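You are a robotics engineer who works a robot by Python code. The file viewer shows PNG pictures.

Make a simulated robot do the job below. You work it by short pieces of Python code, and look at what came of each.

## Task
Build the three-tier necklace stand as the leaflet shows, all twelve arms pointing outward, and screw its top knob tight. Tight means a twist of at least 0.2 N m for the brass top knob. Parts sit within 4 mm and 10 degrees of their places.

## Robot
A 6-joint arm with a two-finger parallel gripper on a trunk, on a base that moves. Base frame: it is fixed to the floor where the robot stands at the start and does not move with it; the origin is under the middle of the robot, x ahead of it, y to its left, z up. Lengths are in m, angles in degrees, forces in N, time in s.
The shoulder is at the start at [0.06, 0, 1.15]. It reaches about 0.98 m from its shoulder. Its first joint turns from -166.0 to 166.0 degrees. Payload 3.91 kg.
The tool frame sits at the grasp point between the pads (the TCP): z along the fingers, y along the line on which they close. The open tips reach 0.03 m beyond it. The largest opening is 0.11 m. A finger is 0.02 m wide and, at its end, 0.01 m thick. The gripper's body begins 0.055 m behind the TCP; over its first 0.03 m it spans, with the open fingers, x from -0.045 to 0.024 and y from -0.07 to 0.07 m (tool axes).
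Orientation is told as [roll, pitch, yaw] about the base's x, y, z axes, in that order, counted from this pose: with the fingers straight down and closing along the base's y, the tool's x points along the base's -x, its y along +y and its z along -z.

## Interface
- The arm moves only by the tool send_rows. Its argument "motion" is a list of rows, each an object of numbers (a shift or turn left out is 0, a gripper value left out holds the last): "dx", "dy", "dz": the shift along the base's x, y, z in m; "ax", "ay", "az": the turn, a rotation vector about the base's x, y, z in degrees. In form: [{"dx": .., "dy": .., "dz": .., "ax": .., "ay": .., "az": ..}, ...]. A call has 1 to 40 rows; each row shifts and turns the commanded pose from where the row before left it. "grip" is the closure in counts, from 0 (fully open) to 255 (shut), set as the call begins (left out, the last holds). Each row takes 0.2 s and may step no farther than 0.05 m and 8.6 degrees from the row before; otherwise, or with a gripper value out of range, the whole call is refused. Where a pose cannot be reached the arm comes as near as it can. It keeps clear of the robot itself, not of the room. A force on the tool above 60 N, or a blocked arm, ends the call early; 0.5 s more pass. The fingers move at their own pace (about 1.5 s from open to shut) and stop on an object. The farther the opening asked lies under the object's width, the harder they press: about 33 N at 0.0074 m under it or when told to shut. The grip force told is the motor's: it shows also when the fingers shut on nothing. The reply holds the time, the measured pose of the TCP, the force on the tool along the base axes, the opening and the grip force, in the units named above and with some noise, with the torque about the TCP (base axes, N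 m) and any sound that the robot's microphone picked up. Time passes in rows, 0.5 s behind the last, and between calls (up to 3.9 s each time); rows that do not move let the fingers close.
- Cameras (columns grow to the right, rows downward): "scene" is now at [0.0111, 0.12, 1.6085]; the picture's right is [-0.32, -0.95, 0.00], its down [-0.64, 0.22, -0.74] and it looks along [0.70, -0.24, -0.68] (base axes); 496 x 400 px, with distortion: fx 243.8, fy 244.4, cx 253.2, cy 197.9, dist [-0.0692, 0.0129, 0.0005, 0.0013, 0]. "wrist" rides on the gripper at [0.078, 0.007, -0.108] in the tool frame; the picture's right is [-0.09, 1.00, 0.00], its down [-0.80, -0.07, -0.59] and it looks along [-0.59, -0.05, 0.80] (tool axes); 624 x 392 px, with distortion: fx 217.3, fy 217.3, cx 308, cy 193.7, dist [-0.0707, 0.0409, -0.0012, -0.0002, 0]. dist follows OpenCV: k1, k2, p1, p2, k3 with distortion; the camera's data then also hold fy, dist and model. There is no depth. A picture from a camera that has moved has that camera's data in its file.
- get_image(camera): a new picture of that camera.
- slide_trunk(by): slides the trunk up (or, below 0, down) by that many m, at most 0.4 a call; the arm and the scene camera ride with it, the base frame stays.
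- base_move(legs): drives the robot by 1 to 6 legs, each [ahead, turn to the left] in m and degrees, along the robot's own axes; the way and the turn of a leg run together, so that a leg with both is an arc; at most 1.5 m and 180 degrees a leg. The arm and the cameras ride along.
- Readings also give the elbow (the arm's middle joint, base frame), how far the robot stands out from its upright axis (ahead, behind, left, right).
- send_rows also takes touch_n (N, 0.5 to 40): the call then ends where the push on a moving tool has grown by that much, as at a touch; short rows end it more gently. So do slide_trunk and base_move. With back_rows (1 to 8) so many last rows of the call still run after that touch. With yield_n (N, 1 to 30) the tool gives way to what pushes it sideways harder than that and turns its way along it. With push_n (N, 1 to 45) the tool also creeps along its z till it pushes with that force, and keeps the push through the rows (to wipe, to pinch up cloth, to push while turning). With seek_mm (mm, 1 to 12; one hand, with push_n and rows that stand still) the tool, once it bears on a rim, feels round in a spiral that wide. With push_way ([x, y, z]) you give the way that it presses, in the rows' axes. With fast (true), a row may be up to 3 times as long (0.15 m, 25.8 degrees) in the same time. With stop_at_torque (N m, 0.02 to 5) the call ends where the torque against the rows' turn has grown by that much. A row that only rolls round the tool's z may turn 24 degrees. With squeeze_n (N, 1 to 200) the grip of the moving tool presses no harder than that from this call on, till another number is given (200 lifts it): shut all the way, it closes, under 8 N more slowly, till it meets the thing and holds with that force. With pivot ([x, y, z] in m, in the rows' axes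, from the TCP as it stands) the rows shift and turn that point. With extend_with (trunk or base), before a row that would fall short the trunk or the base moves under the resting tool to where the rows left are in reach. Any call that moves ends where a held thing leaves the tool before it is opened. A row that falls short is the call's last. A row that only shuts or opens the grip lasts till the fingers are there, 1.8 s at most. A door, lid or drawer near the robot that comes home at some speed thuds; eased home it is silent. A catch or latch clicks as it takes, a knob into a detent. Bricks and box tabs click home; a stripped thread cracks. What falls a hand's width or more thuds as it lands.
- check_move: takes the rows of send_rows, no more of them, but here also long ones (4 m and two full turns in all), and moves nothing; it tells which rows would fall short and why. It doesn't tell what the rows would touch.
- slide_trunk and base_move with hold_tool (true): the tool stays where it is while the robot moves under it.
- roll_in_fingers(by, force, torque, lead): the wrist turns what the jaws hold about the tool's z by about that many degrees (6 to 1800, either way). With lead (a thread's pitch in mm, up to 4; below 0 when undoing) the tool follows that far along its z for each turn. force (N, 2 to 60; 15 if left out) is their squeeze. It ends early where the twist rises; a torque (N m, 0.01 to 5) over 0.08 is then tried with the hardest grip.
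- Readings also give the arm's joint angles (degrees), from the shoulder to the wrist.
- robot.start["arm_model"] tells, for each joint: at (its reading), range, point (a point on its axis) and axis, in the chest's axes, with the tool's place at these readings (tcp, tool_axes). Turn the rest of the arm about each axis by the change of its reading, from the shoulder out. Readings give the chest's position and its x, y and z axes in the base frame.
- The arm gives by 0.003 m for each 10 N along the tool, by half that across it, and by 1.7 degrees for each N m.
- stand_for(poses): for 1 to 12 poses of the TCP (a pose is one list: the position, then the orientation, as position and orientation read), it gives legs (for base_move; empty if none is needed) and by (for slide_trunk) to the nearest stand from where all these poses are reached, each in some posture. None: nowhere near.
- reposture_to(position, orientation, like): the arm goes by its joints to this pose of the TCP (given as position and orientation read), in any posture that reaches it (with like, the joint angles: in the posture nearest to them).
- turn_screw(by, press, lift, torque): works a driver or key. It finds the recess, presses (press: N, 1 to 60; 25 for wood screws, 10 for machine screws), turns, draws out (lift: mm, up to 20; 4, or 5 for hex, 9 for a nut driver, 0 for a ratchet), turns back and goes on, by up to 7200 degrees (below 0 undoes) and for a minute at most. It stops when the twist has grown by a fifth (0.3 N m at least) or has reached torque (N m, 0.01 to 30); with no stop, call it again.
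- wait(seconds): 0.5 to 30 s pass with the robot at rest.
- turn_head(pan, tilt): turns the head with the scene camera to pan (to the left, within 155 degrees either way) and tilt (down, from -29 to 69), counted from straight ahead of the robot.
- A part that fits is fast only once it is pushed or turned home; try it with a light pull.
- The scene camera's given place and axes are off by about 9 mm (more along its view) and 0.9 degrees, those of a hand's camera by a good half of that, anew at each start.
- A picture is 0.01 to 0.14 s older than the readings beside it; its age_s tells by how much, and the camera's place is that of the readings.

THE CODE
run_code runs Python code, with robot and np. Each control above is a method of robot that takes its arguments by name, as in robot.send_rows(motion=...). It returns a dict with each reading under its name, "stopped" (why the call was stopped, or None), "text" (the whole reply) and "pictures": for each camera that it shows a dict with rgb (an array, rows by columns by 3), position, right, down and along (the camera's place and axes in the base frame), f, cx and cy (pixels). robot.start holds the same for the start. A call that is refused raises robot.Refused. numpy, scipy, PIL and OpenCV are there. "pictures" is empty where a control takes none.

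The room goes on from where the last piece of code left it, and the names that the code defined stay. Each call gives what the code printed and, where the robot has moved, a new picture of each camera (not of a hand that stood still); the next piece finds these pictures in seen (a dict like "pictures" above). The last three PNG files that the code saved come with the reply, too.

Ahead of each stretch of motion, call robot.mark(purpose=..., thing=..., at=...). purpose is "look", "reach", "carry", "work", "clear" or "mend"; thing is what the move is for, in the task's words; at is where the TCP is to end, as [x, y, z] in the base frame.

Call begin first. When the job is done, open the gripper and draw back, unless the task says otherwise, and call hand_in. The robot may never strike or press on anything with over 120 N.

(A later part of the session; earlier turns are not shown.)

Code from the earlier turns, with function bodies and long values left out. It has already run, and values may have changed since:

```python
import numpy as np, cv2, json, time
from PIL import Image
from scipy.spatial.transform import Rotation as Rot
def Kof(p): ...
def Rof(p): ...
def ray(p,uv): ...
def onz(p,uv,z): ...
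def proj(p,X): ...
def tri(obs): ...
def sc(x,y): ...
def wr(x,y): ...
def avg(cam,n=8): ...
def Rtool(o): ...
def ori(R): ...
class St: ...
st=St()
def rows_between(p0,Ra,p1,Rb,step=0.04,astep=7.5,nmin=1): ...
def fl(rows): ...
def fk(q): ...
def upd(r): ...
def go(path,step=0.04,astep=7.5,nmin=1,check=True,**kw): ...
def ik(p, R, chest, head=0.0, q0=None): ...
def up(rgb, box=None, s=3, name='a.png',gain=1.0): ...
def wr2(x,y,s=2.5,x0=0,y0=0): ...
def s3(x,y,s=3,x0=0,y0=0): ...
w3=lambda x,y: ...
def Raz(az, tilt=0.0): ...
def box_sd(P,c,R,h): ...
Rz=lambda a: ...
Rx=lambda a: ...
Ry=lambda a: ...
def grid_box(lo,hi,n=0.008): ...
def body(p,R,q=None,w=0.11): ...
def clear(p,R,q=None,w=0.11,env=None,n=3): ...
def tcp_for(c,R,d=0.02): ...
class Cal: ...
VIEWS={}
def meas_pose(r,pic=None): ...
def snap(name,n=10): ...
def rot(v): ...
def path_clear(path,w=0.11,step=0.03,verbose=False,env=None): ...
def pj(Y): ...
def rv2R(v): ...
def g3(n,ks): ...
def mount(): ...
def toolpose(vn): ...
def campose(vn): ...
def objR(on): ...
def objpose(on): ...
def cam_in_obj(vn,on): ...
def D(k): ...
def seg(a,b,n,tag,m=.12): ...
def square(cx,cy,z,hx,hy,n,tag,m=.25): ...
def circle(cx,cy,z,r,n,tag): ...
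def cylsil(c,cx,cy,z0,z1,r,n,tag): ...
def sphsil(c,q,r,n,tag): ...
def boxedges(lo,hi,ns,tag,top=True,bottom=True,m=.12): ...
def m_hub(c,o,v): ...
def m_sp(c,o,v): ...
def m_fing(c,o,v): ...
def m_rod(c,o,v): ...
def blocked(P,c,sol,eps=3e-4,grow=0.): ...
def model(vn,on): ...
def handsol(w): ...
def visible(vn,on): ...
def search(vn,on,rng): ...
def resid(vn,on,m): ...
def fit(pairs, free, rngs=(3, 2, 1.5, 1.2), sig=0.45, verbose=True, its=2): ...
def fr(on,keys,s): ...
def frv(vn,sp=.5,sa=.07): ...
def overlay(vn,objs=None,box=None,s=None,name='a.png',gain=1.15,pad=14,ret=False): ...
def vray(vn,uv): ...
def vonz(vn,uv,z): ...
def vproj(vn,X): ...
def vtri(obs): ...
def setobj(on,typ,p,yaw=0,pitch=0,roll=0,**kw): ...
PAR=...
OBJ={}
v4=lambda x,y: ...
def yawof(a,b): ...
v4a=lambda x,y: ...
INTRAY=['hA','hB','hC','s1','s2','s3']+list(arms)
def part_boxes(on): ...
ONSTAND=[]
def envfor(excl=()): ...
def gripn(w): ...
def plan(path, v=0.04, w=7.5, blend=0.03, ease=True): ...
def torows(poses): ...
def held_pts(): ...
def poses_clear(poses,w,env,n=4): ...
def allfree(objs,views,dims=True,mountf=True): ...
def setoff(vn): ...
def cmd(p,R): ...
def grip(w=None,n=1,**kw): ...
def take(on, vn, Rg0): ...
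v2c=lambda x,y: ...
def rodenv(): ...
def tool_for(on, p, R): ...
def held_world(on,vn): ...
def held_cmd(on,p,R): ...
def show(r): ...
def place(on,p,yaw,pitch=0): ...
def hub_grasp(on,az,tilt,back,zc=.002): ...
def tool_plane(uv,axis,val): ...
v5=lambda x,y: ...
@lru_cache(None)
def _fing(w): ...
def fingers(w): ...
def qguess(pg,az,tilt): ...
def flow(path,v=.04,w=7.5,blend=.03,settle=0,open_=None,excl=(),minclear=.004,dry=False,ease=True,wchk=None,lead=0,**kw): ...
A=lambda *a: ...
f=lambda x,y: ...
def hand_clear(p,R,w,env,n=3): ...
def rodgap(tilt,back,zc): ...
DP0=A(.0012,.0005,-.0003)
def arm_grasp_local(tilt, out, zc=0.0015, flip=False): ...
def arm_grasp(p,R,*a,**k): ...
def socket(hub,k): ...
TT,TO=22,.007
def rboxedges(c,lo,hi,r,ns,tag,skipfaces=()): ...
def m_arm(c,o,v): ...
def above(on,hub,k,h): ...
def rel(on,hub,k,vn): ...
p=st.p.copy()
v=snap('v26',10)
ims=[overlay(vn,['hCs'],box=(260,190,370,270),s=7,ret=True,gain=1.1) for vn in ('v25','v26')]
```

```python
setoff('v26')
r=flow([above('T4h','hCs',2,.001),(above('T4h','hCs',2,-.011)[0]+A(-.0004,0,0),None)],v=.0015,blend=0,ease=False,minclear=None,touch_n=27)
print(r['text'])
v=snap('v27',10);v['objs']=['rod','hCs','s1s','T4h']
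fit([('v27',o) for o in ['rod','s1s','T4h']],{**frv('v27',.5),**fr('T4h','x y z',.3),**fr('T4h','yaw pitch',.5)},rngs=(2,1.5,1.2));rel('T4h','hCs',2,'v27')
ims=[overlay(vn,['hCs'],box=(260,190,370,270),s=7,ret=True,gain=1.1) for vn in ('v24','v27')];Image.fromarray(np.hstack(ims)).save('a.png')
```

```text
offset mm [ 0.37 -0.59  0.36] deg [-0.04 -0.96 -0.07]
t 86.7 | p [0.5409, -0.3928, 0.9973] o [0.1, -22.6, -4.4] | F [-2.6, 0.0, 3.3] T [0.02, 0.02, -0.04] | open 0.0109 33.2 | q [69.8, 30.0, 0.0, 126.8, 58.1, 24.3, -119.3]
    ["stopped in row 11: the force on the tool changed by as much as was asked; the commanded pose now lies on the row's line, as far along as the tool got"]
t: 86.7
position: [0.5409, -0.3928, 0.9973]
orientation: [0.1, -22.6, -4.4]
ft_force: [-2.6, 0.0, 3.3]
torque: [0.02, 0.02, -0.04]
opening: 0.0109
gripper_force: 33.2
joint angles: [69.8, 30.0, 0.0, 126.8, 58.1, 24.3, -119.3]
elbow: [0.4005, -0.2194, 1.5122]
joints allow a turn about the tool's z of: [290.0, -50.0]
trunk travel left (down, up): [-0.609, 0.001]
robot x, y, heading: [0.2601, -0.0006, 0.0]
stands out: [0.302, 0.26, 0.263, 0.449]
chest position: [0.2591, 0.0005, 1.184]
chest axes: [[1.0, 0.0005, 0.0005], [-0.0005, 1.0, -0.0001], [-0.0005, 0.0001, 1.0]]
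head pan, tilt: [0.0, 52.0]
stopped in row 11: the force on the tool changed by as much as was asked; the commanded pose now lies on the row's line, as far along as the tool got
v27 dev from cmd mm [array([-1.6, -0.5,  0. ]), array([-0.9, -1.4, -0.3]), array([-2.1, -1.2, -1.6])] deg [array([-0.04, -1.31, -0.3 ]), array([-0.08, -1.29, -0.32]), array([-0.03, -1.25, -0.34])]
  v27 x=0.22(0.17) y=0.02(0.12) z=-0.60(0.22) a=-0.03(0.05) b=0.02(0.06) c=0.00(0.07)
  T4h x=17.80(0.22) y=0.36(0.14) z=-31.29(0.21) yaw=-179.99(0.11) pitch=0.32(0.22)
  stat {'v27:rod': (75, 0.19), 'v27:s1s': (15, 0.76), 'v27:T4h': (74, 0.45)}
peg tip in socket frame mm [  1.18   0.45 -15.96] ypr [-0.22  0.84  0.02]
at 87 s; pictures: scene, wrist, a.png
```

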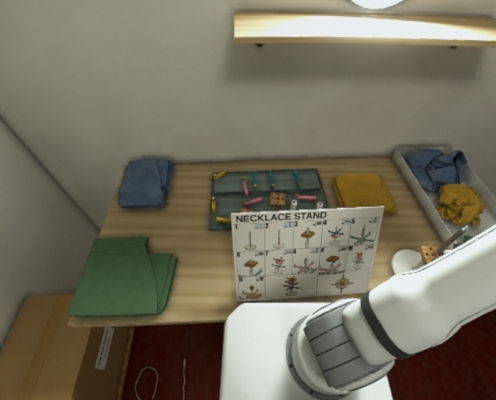

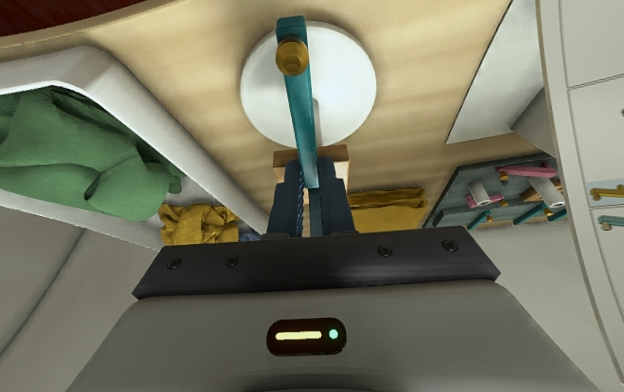

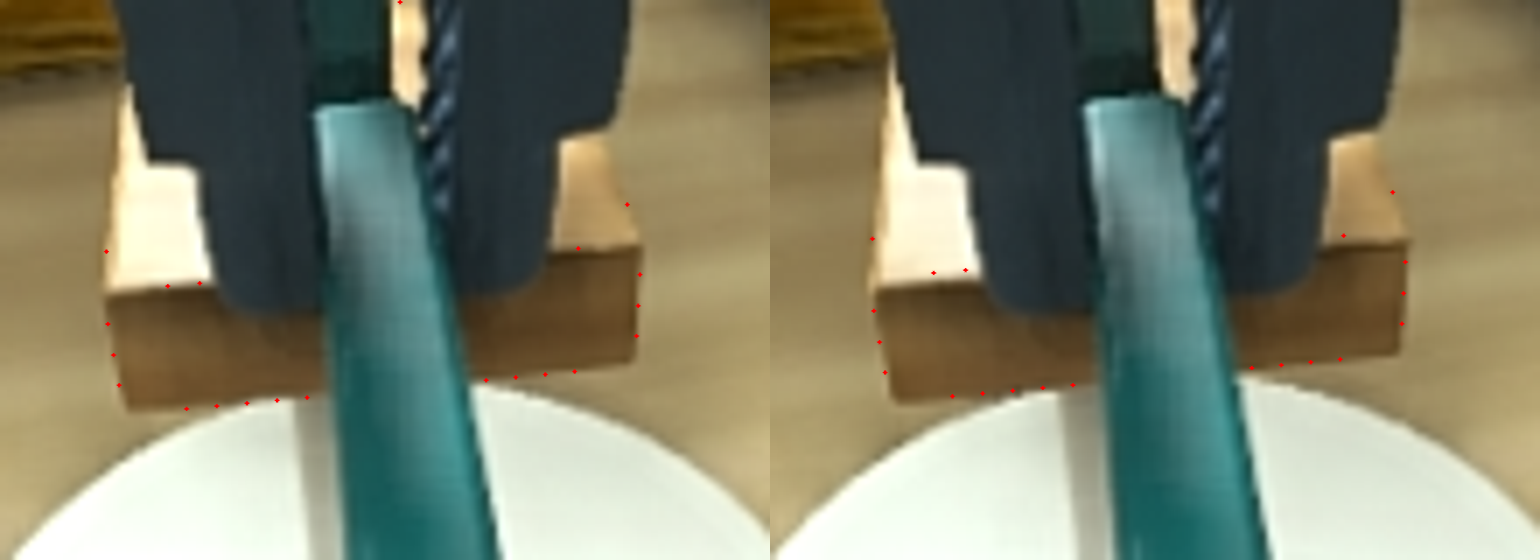

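```python
def place_arm(on,hub,k):
    p,R=socket(hub,k);place(on,p,PAR[hub+'.yaw']+90*k)
def sync(vn,g=1.):
    p,R=toolpose(vn);v=VIEWS[vn];dp=p-v['cmd_p'];rv=Rot.from_matrix(R@v['cmd_R'].T@st.dR.T).as_rotvec()
    st.dp=st.dp+g*(dp-st.dp);st.dR=Rot.from_rotvec(g*rv).as_matrix()@st.dR
    print('seen offset',(dp*1e3).round(2),'-> use',(st.dp*1e3).round(2),Rot.from_matrix(st.dR).as_rotvec(degrees=True).round(2))
place_arm('T4','hCs',2)
robot.mark(purpose='clear',thing='teal arm',at=[.515,-.385,1.07])
r=grip(.028)
r=flow([(st.p-st.R[:,2]*.03,st.R),(A(.515,-.375,1.075),st.R)],v=.035,settle=1,excl=['T4s','hCs'])
v=snap('v28',10);v['objs']=['rod','hCs','s1s','T4s']
fit([('v28',o) for o in v['objs']],{**frv('v28',.5),**fr('hCs','x y',.3),**fr('hCs','yaw',2),**fr('T4s','x y z',.5),**fr('T4s','yaw pitch',2)},rngs=(3,2,1.5,1.2));sync('v28')
overlay('v28',name='a.png',box=(220,190,420,392),gain=1.0)
```

```text
t 87.9 | p [0.5428, -0.3937, 0.9965] o [0.2, -22.7, -4.4] | F [0.2, -0.1, 0.3] T [0.0, -0.02, -0.01] | open 0.0279 0.0 | q [69.8, 30.1, 0.0, 126.8, 58.3, 24.4, -119.4]
    ['mean force: [-0.22, 0.17, -0.06]']
clear [(0.0137, ('hand', 'rod'), (0.54, -0.392, 1.005)), (0.0177, ('fing', 'rod'), (0.54, -0.392, 1.005)), (0.0342, ('fing', 's1s_0'), (0.54, -0.392, 1.005)), (0.036, ('flange', 'rod'), (0.54, -0.392, 1.005))] 
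  rows 4 qmin [  69.   17.    0.  127.   40.   24. -114.] qmax [  72.   29.    0.  130.   53.   31. -102.] max dq/row [1. 5. 0. 1. 6. 3. 5.]
t 89.1 | p [0.5159, -0.3754, 1.0735] o [0.1, -22.2, -4.4] | F [-0.3, -0.8, -0.2] T [-0.01, -0.03, -0.01] | open 0.0279 0.2 | q [72.4, 17.4, 0.0, 129.9, 42.6, 31.2, -104.5]
v28 dev from cmd mm [array([ 0.9, -0.4, -1.5]), array([-0.2, -0.1, -1.3]), array([ 0.4,  0.3, -1.9])] deg [array([-0.01, -0.91, -0.3 ]), array([-0.03, -0.93, -0.43]), array([ 0.04, -0.83, -0.31])]
  v28 x=-0.28(0.24) y=0.45(0.13) z=-0.05(0.26) a=-0.04(0.04) b=0.06(0.06) c=0.02(0.07)
  hCs x=580.64(0.21) y=-395.40(0.12) yaw=-4.21(0.40)
  T4s x=560.16(0.36) y=-393.66(0.20) z=964.17(0.38) yaw=175.79(0.18) pitch=-0.55(0.35)
  stat {'v28:rod': (121, 0.22), 'v28:hCs': (86, 0.31), 'v28:s1s': (16, 0.66), 'v28:T4s': (112, 0.83)}
seen offset [ 0.19  0.32 -1.62] -> use [ 0.19  0.32 -1.62] [-0.04 -0.83 -0.33]
a.png box (220, 190, 420, 392) s 4.95
at 89 s; pictures: scene, wrist, a.png
```

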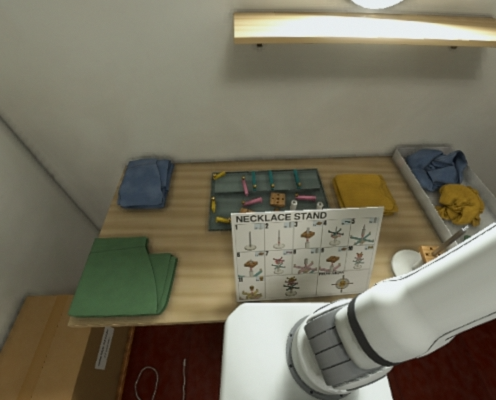

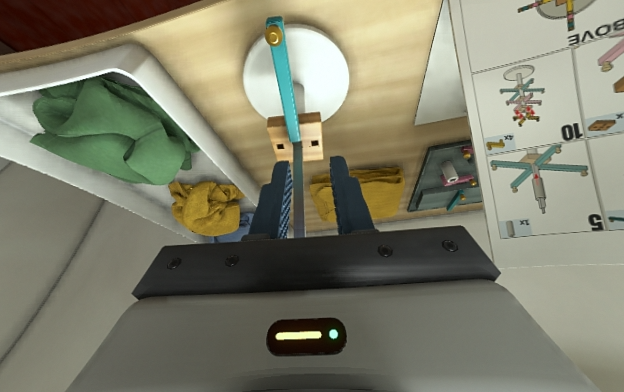

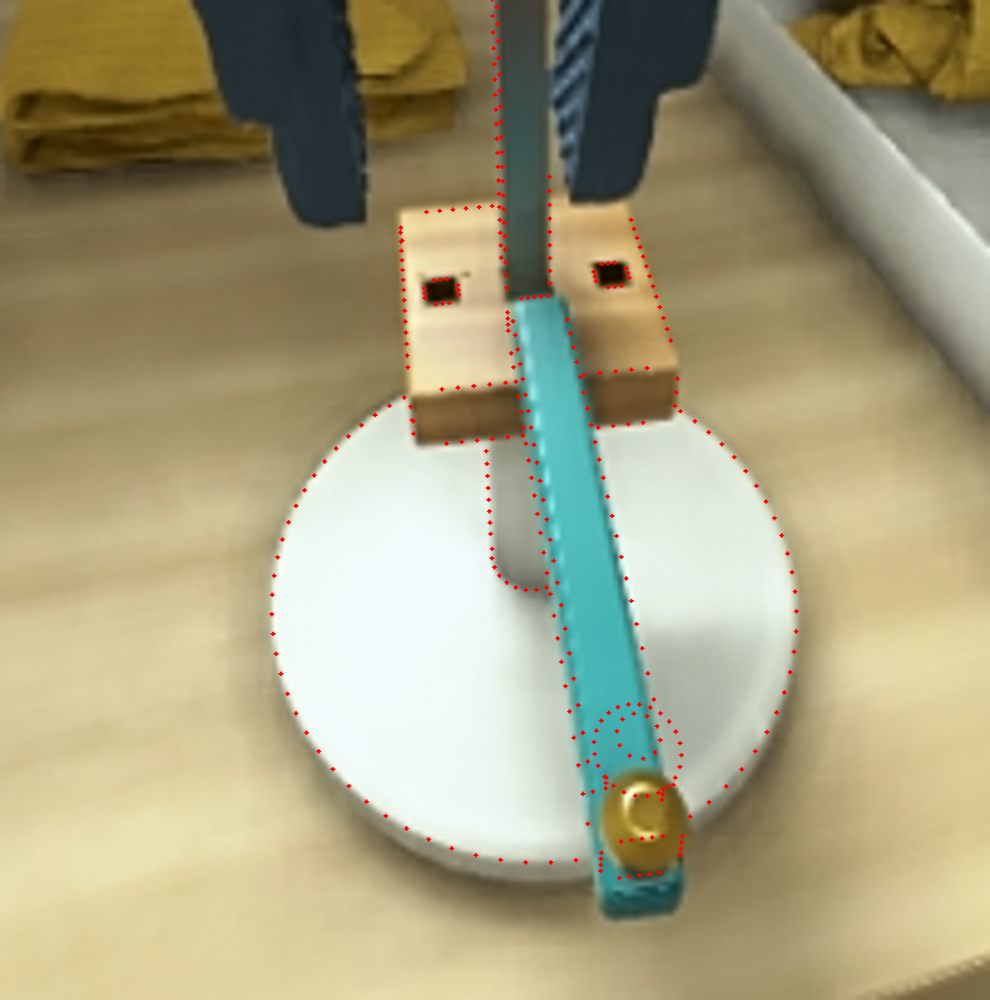

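```python
PAR['T4s.pitch']=5.;PAR['T4s.z']=965.3
fit([('v28',o) for o in v['objs']],{**frv('v28',.5),**fr('hCs','x y z',.3),**fr('hCs','yaw pitch roll',2),**fr('T4s','x y z',.7),**fr('T4s','yaw pitch',2)},rngs=(3,2,1.5,1.2))
overlay('v28',name='a.png',box=(260,220,400,392),gain=1.0)
S=avg('scene',10);up(S['rgb'],(380,210,480,300),10,'b.png',1.1)
```

```text
v28 x=-0.33(0.24) y=0.46(0.13) z=-0.15(0.28) a=-0.04(0.04) b=0.04(0.06) c=0.02(0.07)
  hCs x=580.68(0.23) y=-395.43(0.12) z=965.00(0.24) yaw=-3.90(0.49) pitch=-1.91(0.57) roll=0.46(0.66)
  T4s x=559.90(0.44) y=-393.98(0.18) z=964.65(0.47) yaw=175.84(0.17) pitch=4.10(0.43)
  stat {'v28:rod': (122, 0.22), 'v28:hCs': (88, 0.21), 'v28:s1s': (16, 0.66), 'v28:T4s': (111, 0.69)}
a.png box (260, 220, 400, 392) s 5.814
at 89 s; pictures: a.png, b.png
```

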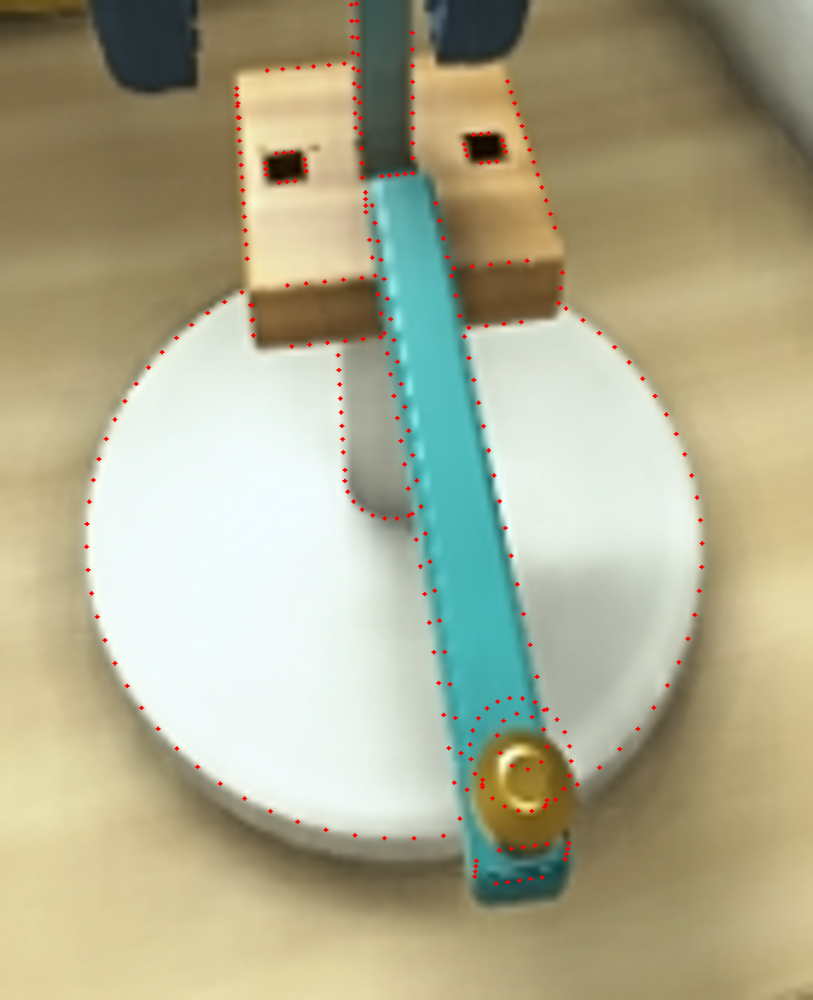

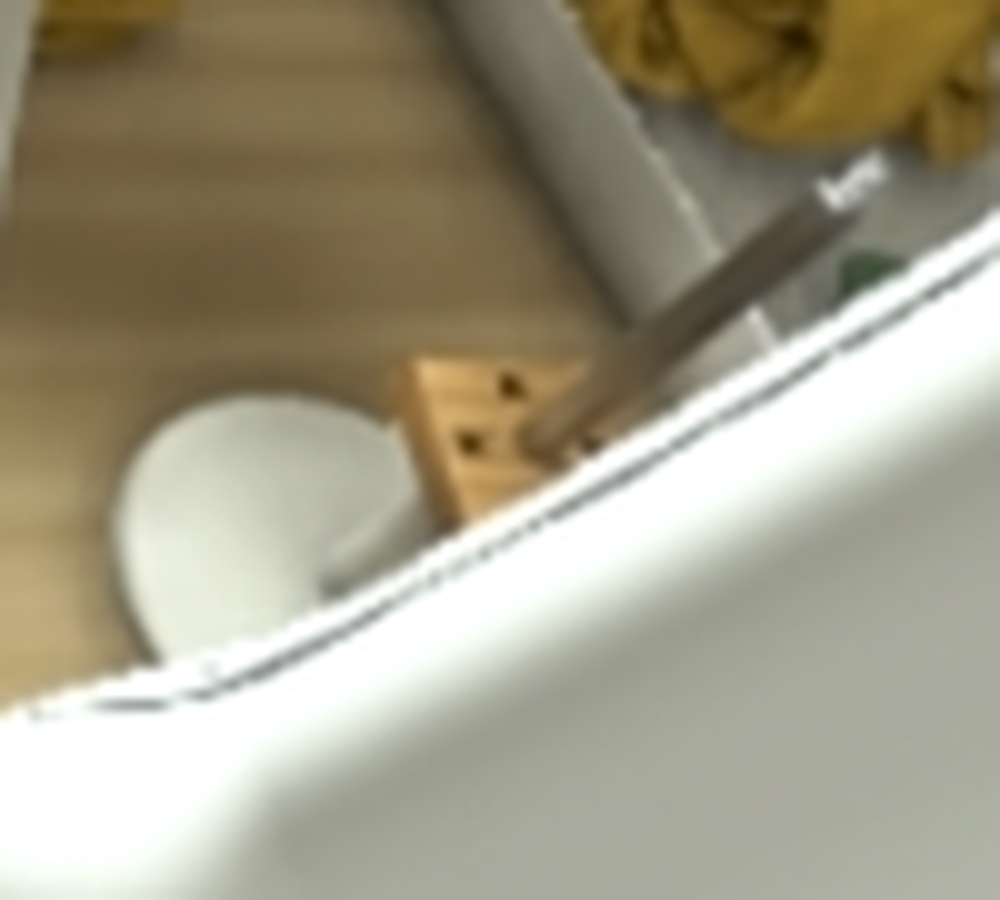

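```python
PAR['T4s.pitch']=7.;PAR['T4s.z']=965.3
fit([('v28',o) for o in v['objs']],{**frv('v28',.5),**fr('hCs','x y z',.3),**fr('hCs','yaw pitch roll',2),**fr('T4s','x y z',1),**fr('T4s','yaw pitch',2)},rngs=(3,2,1.5,1.2))
overlay('v28',name='a.png',box=(260,220,400,392),gain=1.0)
```

```text
v28 x=-0.26(0.24) y=0.44(0.13) z=-0.29(0.28) a=-0.04(0.04) b=0.05(0.06) c=0.02(0.07)
  hCs x=580.67(0.23) y=-395.43(0.12) z=964.96(0.24) yaw=-3.81(0.46) pitch=-2.06(0.57) roll=0.60(0.60)
  T4s x=558.99(0.41) y=-393.89(0.18) z=965.70(0.51) yaw=176.05(0.15) pitch=7.39(0.37)
  stat {'v28:rod': (121, 0.23), 'v28:hCs': (100, 0.22), 'v28:s1s': (16, 0.67), 'v28:T4s': (125, 0.55)}
a.png box (260, 220, 400, 392) s 5.814
at 89 s; pictures: a.png
```

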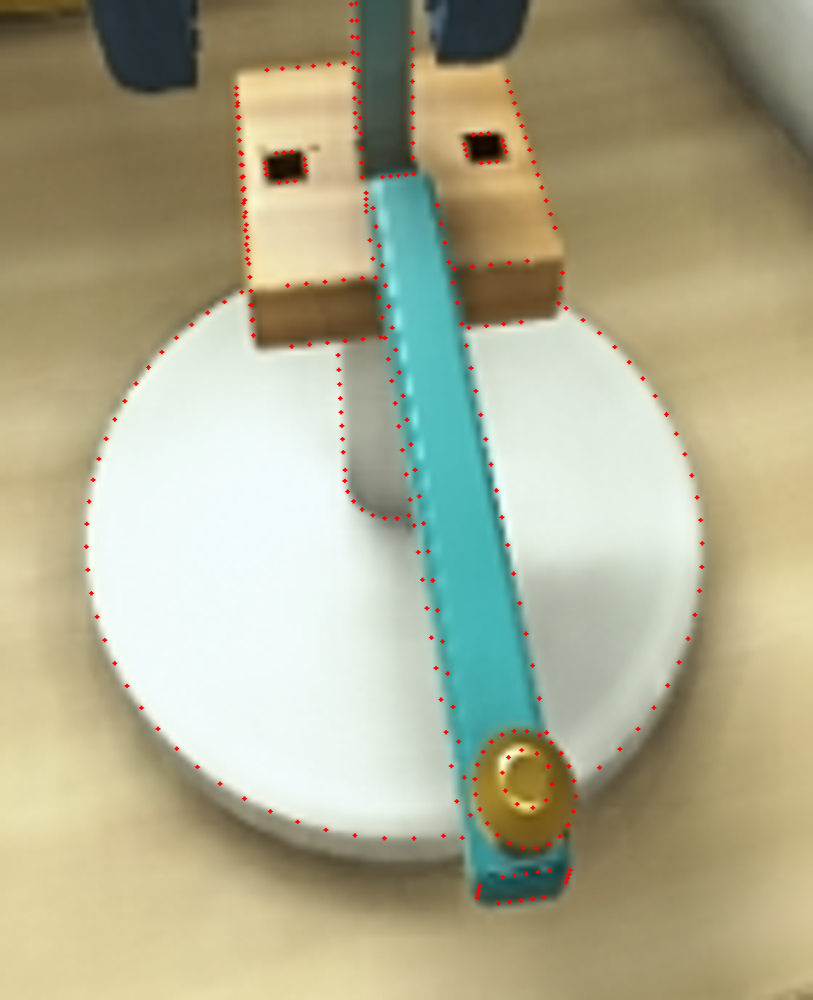

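```python
VN=[28]
def newview(objs,n=10):
    VN[0]+=1;vn='v%d'%VN[0];v=snap(vn,n);v['objs']=list(objs);return vn
def near_tray(on,rad=.16):
    p=objpose(on)[0];return [o for o in INTRAY if np.linalg.norm(objpose(o)[0]-p)<rad]
def look_tray(on,g=1.,box=(100,150,520,392),gain=1.3):
    vn=newview(near_tray(on));objs=VIEWS[vn]['objs']
    fit([(vn,o) for o in objs],frv(vn,.6,.1),rngs=(2.5,1.5,1.2));sync(vn,g)
    overlay(vn,name='a.png',box=box,gain=gain);return vn
def pre_of(pg,Rg): return pg+A(0,0,.010)-Rg[:,2]*.028
pg,Rg=arm_grasp(*objpose('T3'),TT,TO,zc=.002)
path=[(A(.545,-.305,1.125),Raz(-3,18)),(A(.73,-.29,1.125),Raz(0,12)),(A(.90,-.10,1.03),Raz(3.5,14)),cmd(pre_of(pg,Rg),Rg)]
robot.mark(purpose='reach',thing='teal arm',at=pg.tolist())
r=flow(path,blend=.07,v=.045,settle=2)
vn=look_tray('T3',.6)
```

```text
clear [(0.0298, ('fing', 'T3_0'), (0.999, -0.03, 0.935)), (0.0351, ('fing', 'rod'), (0.53, -0.342, 1.099)), (0.0396, ('fing', 'ridge'), (0.999, -0.03, 0.935)), (0.0421, ('hand', 'rod'), (0.519, -0.367, 1.081))] 
  rows 17 qmin [   3.    7.    0.   88.    8.   18. -100.] qmax [ 71.  54.   0. 133.  39.  36. -16.] max dq/row [ 7.  6.  0.  5.  6.  3. 12.]
t 93.1 | p [0.9995, -0.031, 0.9349] o [0.4, -21.9, 3.8] | F [-0.5, -0.2, 0.9] T [0.0, 0.0, 0.03] | open 0.0279 0.2 | q [3.6, 53.5, 0.0, 88.0, 11.2, 17.0, -17.5]
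    ['mean force: [0.07, 0.22, -0.2]']
v29 dev from cmd mm [array([ 0.8, -0.9, -0.6]), array([ 1.1, -0.9,  0. ]), array([ 1.8,  0.5, -0.6])] deg [array([ 0.32, -0.69, -0.17]), array([ 0.45, -0.81, -0.21]), array([ 0.38, -0.75, -0.06])]
  v29 x=-0.33(0.12) y=-0.21(0.10) z=0.24(0.18) a=0.04(0.08) b=0.04(0.08) c=-0.09(0.05)
  stat {'v29:T2': (89, 0.32), 'v29:T3': (126, 0.45)}
seen offset [ 0.85 -0.68 -0.18] -> use [ 0.59 -0.28 -0.76] [ 0.24 -0.76 -0.27]
a.png box (100, 150, 520, 392) s 3.571
at 93 s; pictures: scene, wrist, a.png
```

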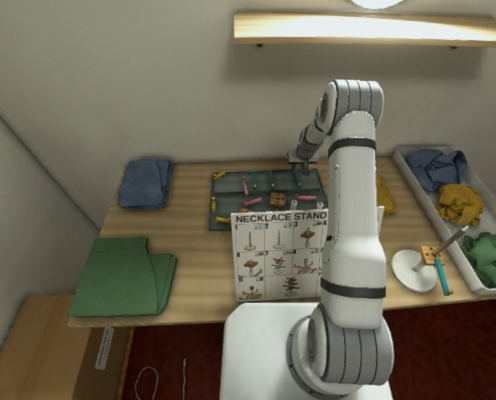

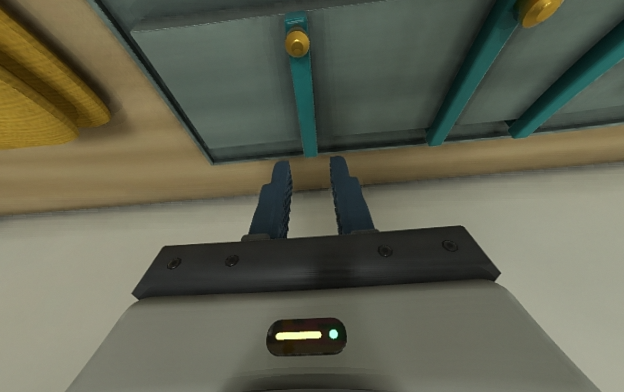

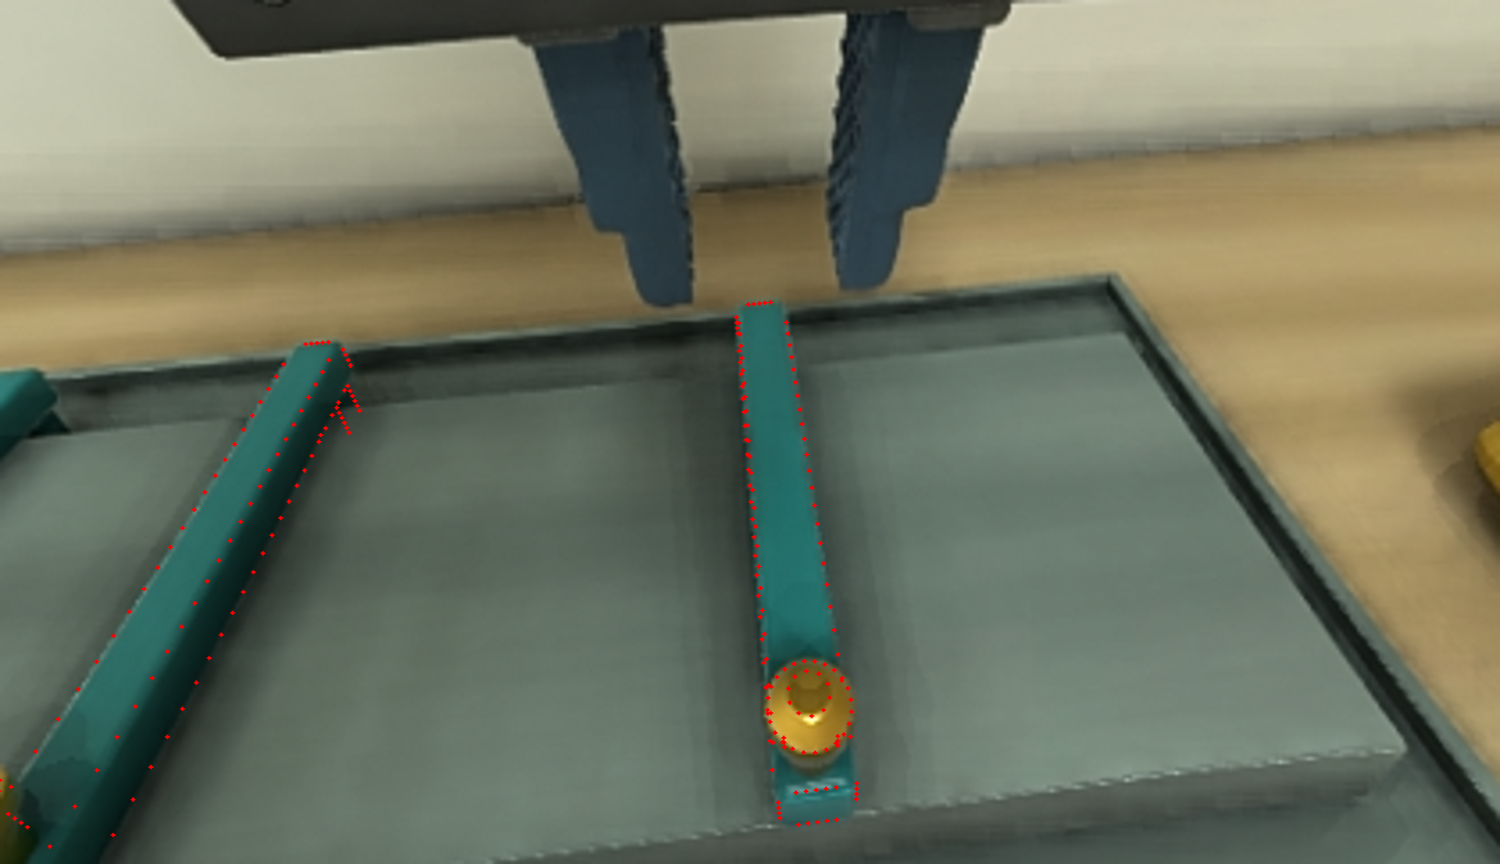

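```python
def fold():
    st.p=st.p+st.dp;st.R=st.dR@st.R;st.dp=np.zeros(3);st.dR=np.eye(3)
fold()
def sync(vn,g=1.):
    p,R=toolpose(vn);dp=p-st.p;rv=Rot.from_matrix(R@st.R.T).as_rotvec()
    st.p=st.p+g*dp;st.R=Rot.from_rotvec(g*rv).as_matrix()@st.R
    print('seen offset mm',(dp*1e3).round(2),'deg',np.degrees(rv).round(2))
def pick(on,pg,Rg,minclear=0.,back=.018,box=(100,150,520,392)):
    r=flow([(pg-Rg[:,2]*back,Rg),(pg,Rg)],v=.008,blend=.008,ease=False,excl=[on],minclear=minclear,touch_n=4)
    if r['stopped'] is not None: return None
    r=grip()
    vn=newview([o for o in near_tray(on)]);others=[o for o in VIEWS[vn]['objs'] if o!=on]
    fit([(vn,o) for o in VIEWS[vn]['objs']],frv(vn,.5,.08),rngs=(2,1.5,1.2),verbose=2);sync(vn,.5)
    take(on,vn,Rg);h=on+'h';VIEWS[vn]['objs']=others+[h]
    if OBJ[h]['type']=='arm': PAR[h+'.y']=.1;PAR[h+'.yaw']=round(PAR[h+'.yaw']/180)*180.;PAR[h+'.roll']=0.
    fit([(vn,h)],{**fr(h,'x y z',.5),**fr(h,'yaw pitch',.4)},rngs=(2,1.5,1.2))
    overlay(vn,name='a.png',box=box,gain=1.3);return vn
vn=pick('T3',pg,Rg)
def lev_socket(hub,k,f=.5):
    p,R=socket(hub,k);R0_=Rz(PAR[hub+'.yaw']+90*k);return p,Rot.from_rotvec(f*Rot.from_matrix(R@R0_.T).as_rotvec()).as_matrix()@R0_
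def above(on,hub,k,h,f=.5):
    p,R=lev_socket(hub,k,f);return tool_for(on,p+R[:,2]*h,R)
tgt=above('T3h','hCs',0,.023);print(tgt[0],ori(tgt[1]))
p0=st.p.copy()
path=[(p0+A(0,0,.06),Raz(3.6,20)),(A(.90,-.16,1.04),Raz(-35,8)),(A(.76,-.33,1.09),Raz(-125,10)),(A(.665,-.40,1.07),Raz(-180,20)),tgt]
flow(path,blend=.06,v=.045,w=8.2,excl=['ridge'],dry=True)
```

```text
clear [(0.002, ('fing', 'ridge'), (1.009, -0.029, 0.898)), (0.0196, ('fing', 'floor'), (1.009, -0.029, 0.898)), (0.0274, ('fing', 'rimB'), (1.009, -0.029, 0.898)), (0.0535, ('cam', 's2_0'), (1.009, -0.029, 0.898))] 
  rows 5 qmin [  3.  54.   0.  85.  10.  15. -16.] qmax [  3.  58.   0.  88.  10.  17. -16.] max dq/row [0. 1. 0. 1. 0. 1. 0.]
t 95.2 | p [1.0096, -0.028, 0.8963] o [0.0, -22.0, 4.0] | F [-0.1, -0.3, 0.2] T [0.02, 0.02, -0.01] | open 0.0279 0.0 | q [3.3, 58.6, 0.0, 84.3, 10.1, 15.4, -16.5]
t 95.9 | p [1.0098, -0.0279, 0.896] o [0.0, -21.9, 3.9] | F [0.6, 0.2, -0.4] T [0.0, 0.0, -0.01] | open 0.0108 32.6 | q [3.2, 58.7, 0.0, 84.3, 10.1, 15.5, -16.4]
    ['mean force: [-0.01, -0.28, -0.13]']
v30 dev from cmd mm [array([ 0.5,  1.2, -1.9]), array([ 0.6,  0.2, -1.3]), array([ 0.7, -1.1, -2.9])] deg [array([-0.01,  0.11,  0.11]), array([0.01, 0.13, 0.2 ]), array([-0.04,  0.19,  0.34])]
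  v30 x=0.38(0.09) y=-0.47(0.06) z=0.88(0.14) a=0.04(0.07) b=-0.02(0.06) c=-0.02(0.05)
seen offset mm [ 0.95 -0.22 -1.18] deg [0.03 0.12 0.19]
in hand [ 17.37   0.21 -32.35] [179.81   0.12   0.04]
  T3h x=17.05(0.22) y=0.12(0.16) z=-32.30(0.22) yaw=179.70(0.12) pitch=-0.16(0.17)
  stat {'v30:T3h': (113, 0.39)}
a.png box (100, 150, 520, 392) s 3.571
[ 0.6167 -0.3979  1.0212] [ -0.317  -21.1375 176.6058]
clear [(0.0069, ('held', 'hCs_0'), (0.617, -0.398, 1.021)), (0.0091, ('hand', 'rod'), (0.617, -0.398, 1.021)), (0.0095, ('held', 'rod'), (0.617, -0.398, 1.021)), (0.0111, ('fing', 'rod'), (0.617, -0.398, 1.021))] 
  rows 27 qmin [  3.  32.   0.  85. -17.  17. -15.] qmax [ 47.  57.   0. 101.   9.  63. 148.] max dq/row [ 3.  4.  0.  4.  4.  5. 10.]
at 96 s; pictures: scene, wrist, a.png
```

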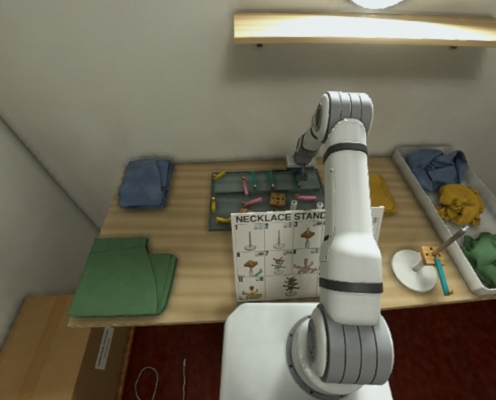

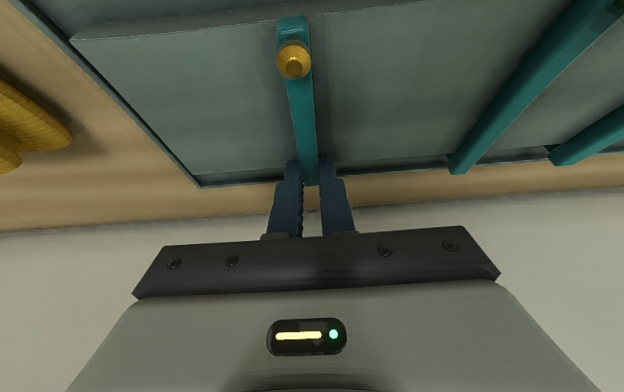

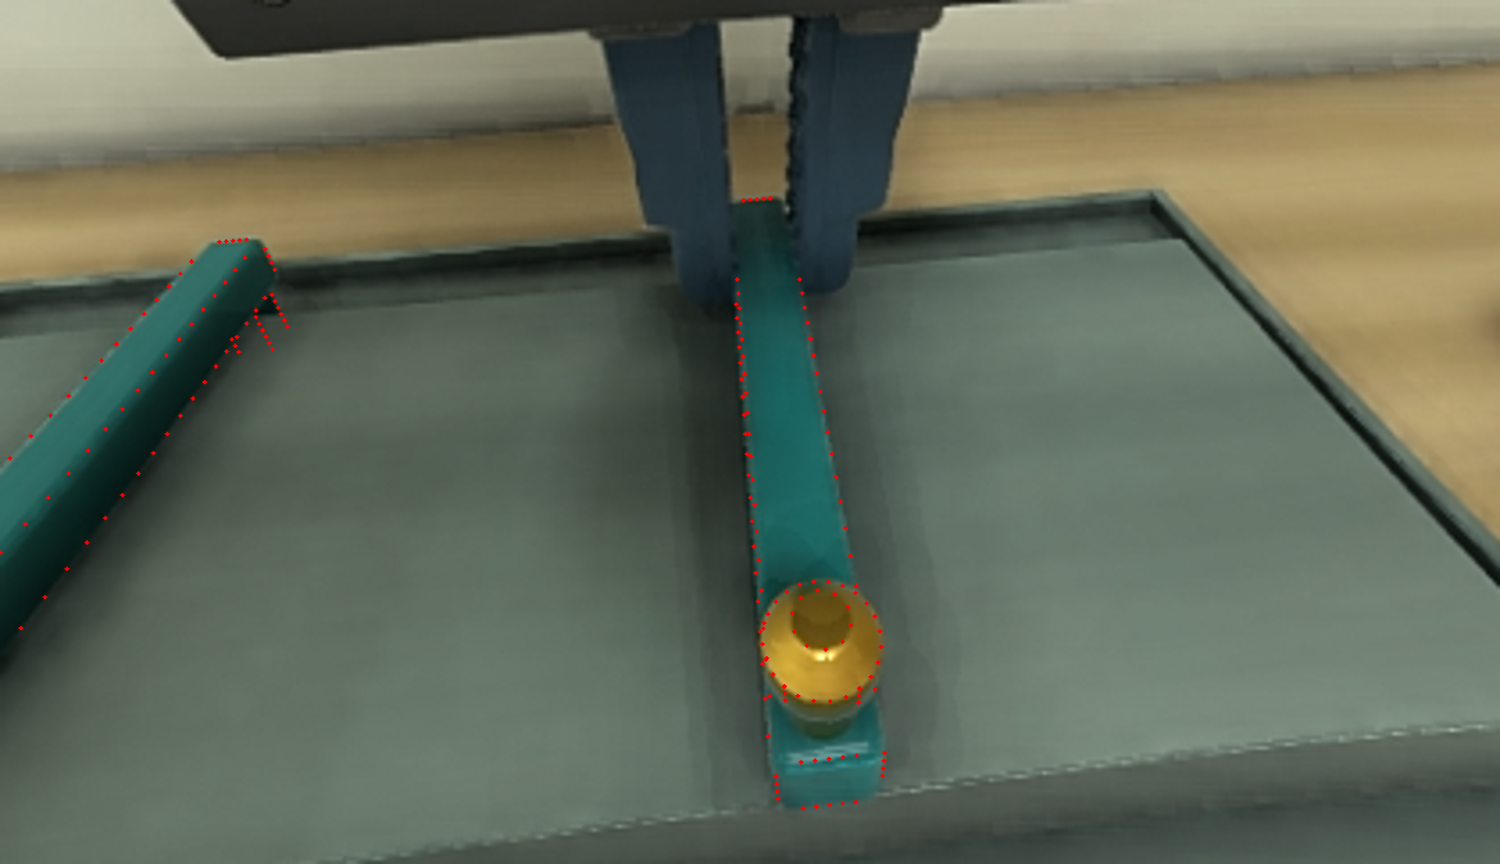

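```python
def look_stand(on,hub,k,g=.6,box=(200,150,440,392),gain=1.1,tilt=True):
    vn=newview(['rod']+ONSTAND+([on] if on else []),12)
    use=['rod',hub]+[o for o in ONSTAND if OBJ[o]['type']=='sp']+([on] if on else [])
    free={**frv(vn,.5),**fr(hub,'x y',.25),**fr(hub,'yaw',1)}
    if tilt: free.update(fr(hub,'pitch roll',.7))
    if on: free.update({**fr(on,'x y z',.25),**fr(on,'yaw pitch',.25)})
    fit([(vn,o) for o in use],free,rngs=(2.5,1.5,1.2));sync(vn,g)
    if on: rel(on,hub,k,vn)
    overlay(vn,name='a.png',box=box,gain=gain);return vn
tgt=above('T3h','hCs',0,.023,0.);path[-1]=tgt
robot.mark(purpose='carry',thing='teal arm',at=(tgt[0]-A(0,0,.023)).tolist())
r=flow(path,blend=.06,v=.045,w=8.2,excl=['ridge'],settle=3)
vn=look_stand('T3h','hCs',0)
```

```text
clear [(0.0068, ('held', 'hCs_0'), (0.618, -0.398, 1.021)), (0.0101, ('held', 'rod'), (0.618, -0.398, 1.021)), (0.0114, ('hand', 'rod'), (0.618, -0.398, 1.021)), (0.0117, ('fing', 'rod'), (0.618, -0.398, 1.021))] 
  rows 27 qmin [  3.  32.   0.  85. -18.  17. -15.] qmax [ 47.  57.   0. 101.   9.  63. 148.] max dq/row [ 3.  4.  0.  4.  4.  5. 10.]
t 102.0 | p [0.6177, -0.3971, 1.0214] o [0.0, -22.3, 176.9] | F [0.8, 0.4, 0.1] T [0.0, 0.01, 0.01] | open 0.0108 33.6 | q [46.9, 39.2, 0.0, 100.7, -18.0, 57.9, 148.2]
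    ['mean force: [-0.26, -0.27, -0.75]']
v31 dev from cmd mm [array([-0. ,  0.6,  0.5]), array([0.5, 1. , 0.7]), array([1. , 1.8, 1. ])] deg [array([0.01, 0.13, 0.42]), array([0.06, 0.1 , 0.42]), array([0.07, 0.  , 0.51])]
  v31 x=1.08(0.20) y=0.05(0.14) z=-0.70(0.24) a=-0.04(0.05) b=-0.04(0.06) c=0.00(0.07)
  hCs x=580.61(0.23) y=-395.60(0.15) yaw=-4.22(0.56) pitch=-2.44(0.63) roll=0.59(0.63)
  T3h x=17.09(0.14) y=0.23(0.13) z=-32.20(0.18) yaw=179.87(0.09) pitch=-0.08(0.13)
  stat {'v31:rod': (64, 0.16), 'v31:hCs': (37, 0.43), 'v31:s1s': (11, 0.93), 'v31:T3h': (103, 0.57)}
seen offset mm [ 1.49  1.12 -0.02] deg [0.01 0.03 0.45]
peg tip in socket frame mm [1.67 1.36 6.88] ypr [ 1.    2.56 -0.54]
a.png box (200, 150, 440, 392) s 4.132
at 102 s; pictures: scene, wrist, a.png
```

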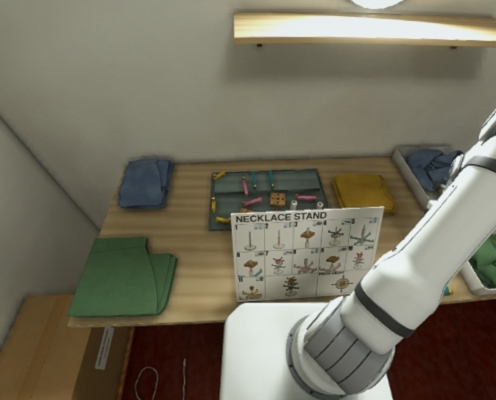

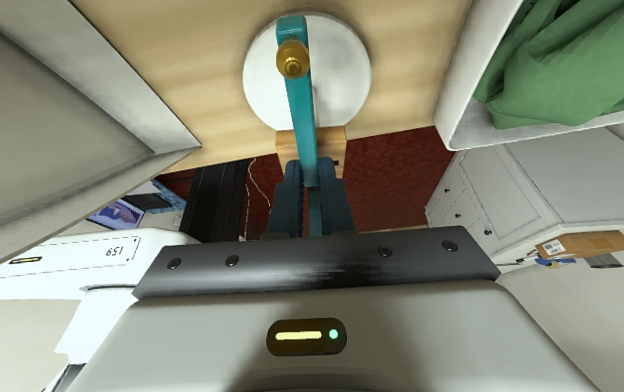

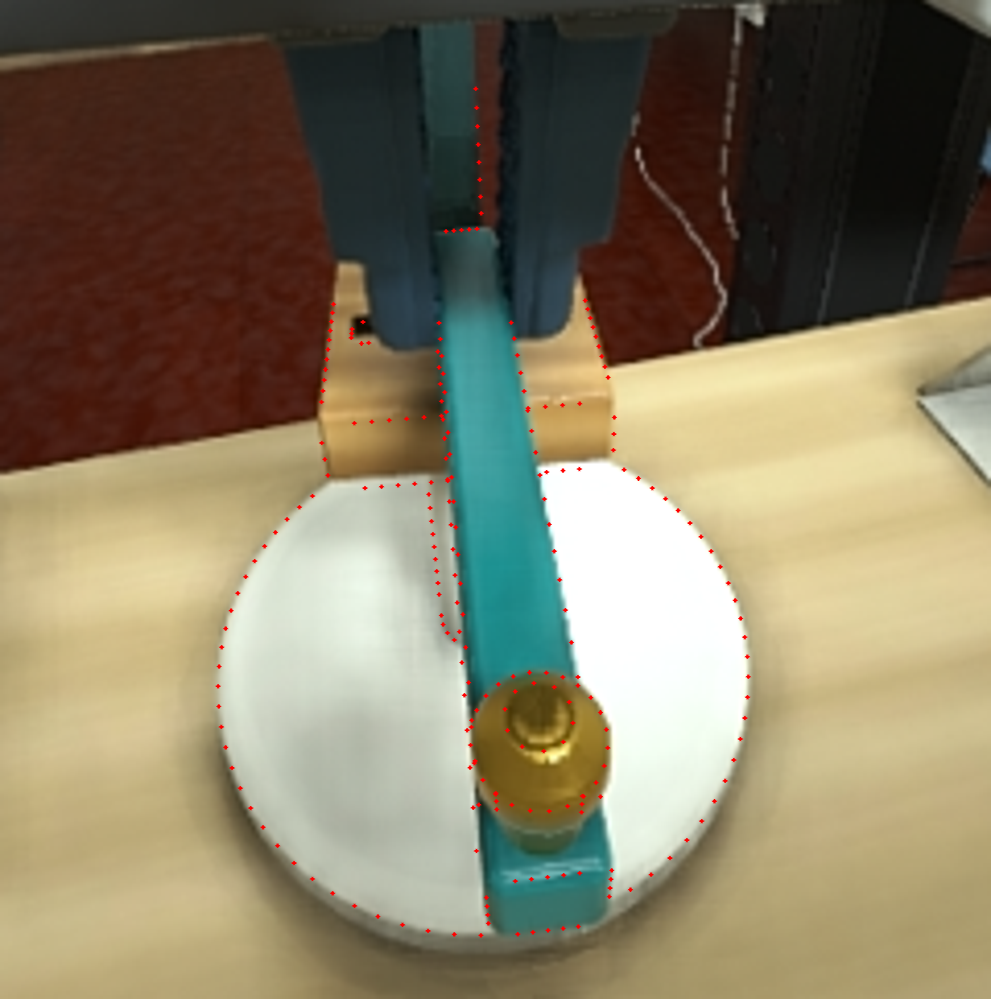

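```python
PAR['hCs.x']=579.8;PAR['hCs.z']=965.5;PAR['hCs.pitch']=-3
fit([(w_,o) for w_ in ('v28','v31') for o in ('rod','hCs')],{**frv('v31',.5),**frv('v28',.5),**fr('hCs','x y z',1),**fr('hCs','yaw pitch roll',2),**fr('rod','x y',.5)},rngs=(2.5,1.5,1.2))
rel('T3h','hCs',0,'v31')
overlay('v31',['hCs','rod'],name='a.png',box=(250,190,380,290),gain=1.2)
```

```text
v31 x=0.89(0.32) y=-0.10(0.29) z=-0.60(0.25) a=-0.04(0.04) b=-0.04(0.06) c=0.01(0.07)
  v28 x=-0.56(0.33) y=0.26(0.29) z=-0.16(0.30) a=-0.05(0.04) b=0.05(0.06) c=0.01(0.07)
  hCs x=579.53(0.36) y=-395.54(0.29) z=965.90(0.23) yaw=-4.50(0.32) pitch=-1.92(0.54) roll=-0.19(0.46)
  rod x=580.04(0.30) y=-395.18(0.28)
  stat {'v28:rod': (121, 0.21), 'v28:hCs': (84, 0.24), 'v31:rod': (64, 0.14), 'v31:hCs': (49, 0.34)}
peg tip in socket frame mm [2.47 1.23 6.23] ypr [1.32 2.03 0.24]
a.png box (250, 190, 380, 290) s 10
at 102 s; pictures: a.png
```

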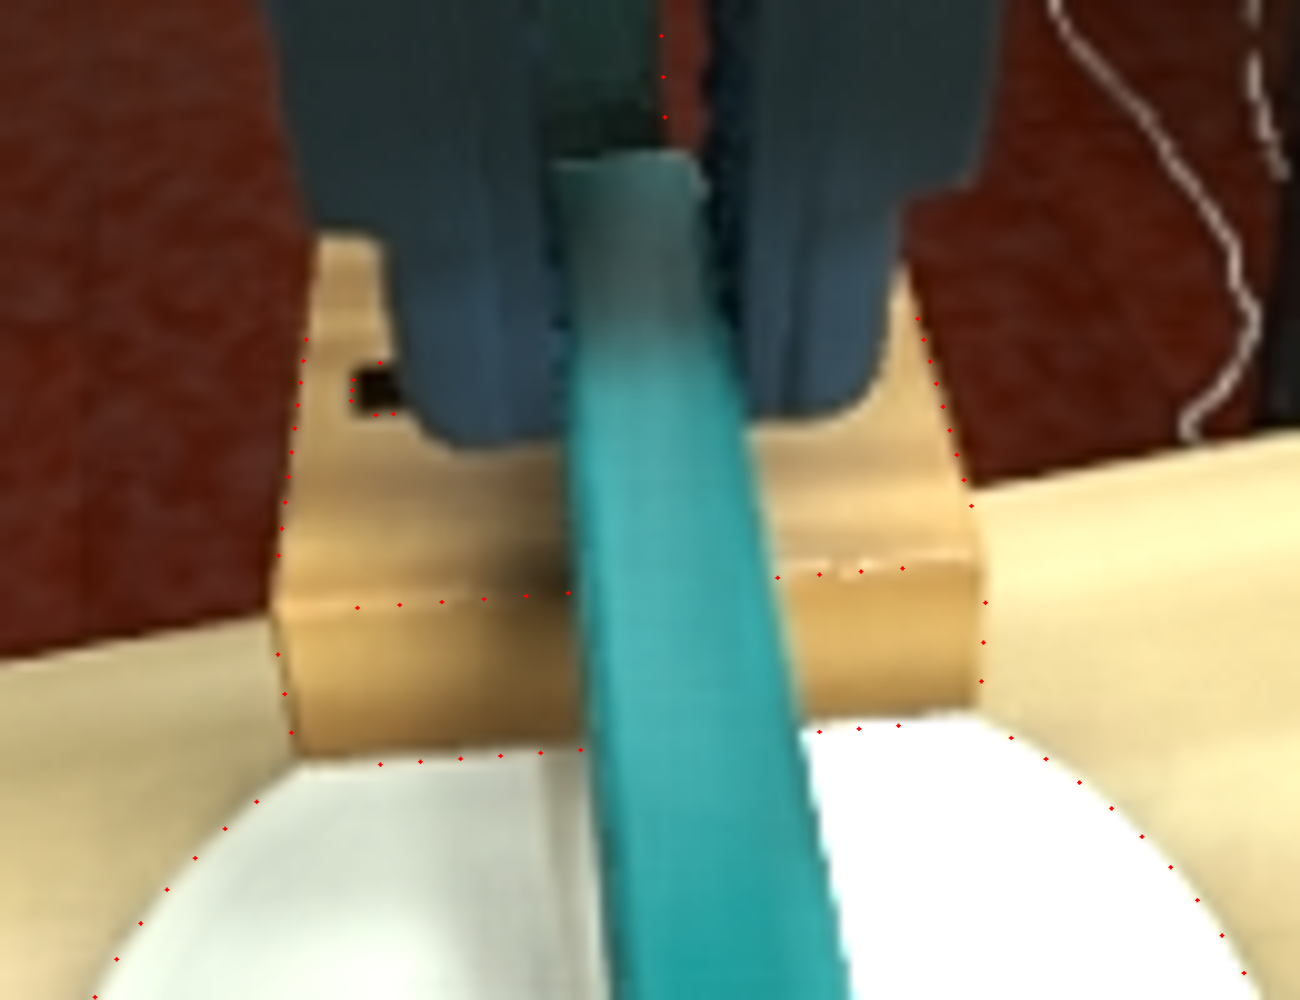

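```python
def insert(on,hub,k,touch=8,over=.004,f=0.,box=(200,150,440,392)):
    r=flow([above(on,hub,k,.0185,f),above(on,hub,k,-over,f)],v=.003,blend=0,ease=False,minclear=None,touch_n=touch)
    vn=newview(['rod']+ONSTAND+[on],8)
    fit([(vn,o) for o in ['rod',on]+[o for o in ONSTAND if OBJ[o]['type']=='sp']],{**frv(vn,.5),**fr(on,'x y z',.2),**fr(on,'yaw pitch',.3)},rngs=(2,1.5,1.2),verbose=2);rel(on,hub,k,vn)
    overlay(vn,name='a.png',box=box,gain=1.1);return vn
sync('v31',.3)
vn=insert('T3h','hCs',0)
```

```text
seen offset mm [0.4  0.3  0.08] deg [-0.    0.02  0.18]
t 104.6 | p [0.6161, -0.3983, 0.9981] o [0.1, -22.2, 175.6] | F [1.6, -0.1, 0.9] T [-0.01, -0.07, 0.02] | open 0.0108 33.5 | q [47.4, 41.6, 0.0, 100.6, -18.1, 55.7, 149.6]
    ["stopped in row 9: the force on the tool changed by as much as was asked; the commanded pose now lies on the row's line, as far along as the tool got"]
v32 dev from cmd mm [array([-0.5, -0.1, -0.3]), array([-0.4, -1. ,  0.4]), array([ 0.4,  0.3, -0.4])] deg [array([-0.08,  0.12,  0.01]), array([ 0.01,  0.01, -0.01]), array([0.02, 0.06, 0.06])]
  v32 x=0.40(0.18) y=-0.55(0.16) z=-0.30(0.22) a=-0.00(0.05) b=-0.04(0.06) c=0.01(0.07)
  T3h x=17.11(0.13) y=0.24(0.12) z=-32.12(0.16) yaw=179.92(0.09) pitch=-0.03(0.12)
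peg tip in socket frame mm [ -0.33  -0.73 -16.69] ypr [0.08 1.98 0.17]
a.png box (200, 150, 440, 392) s 4.132
at 105 s; pictures: scene, wrist, a.png
```

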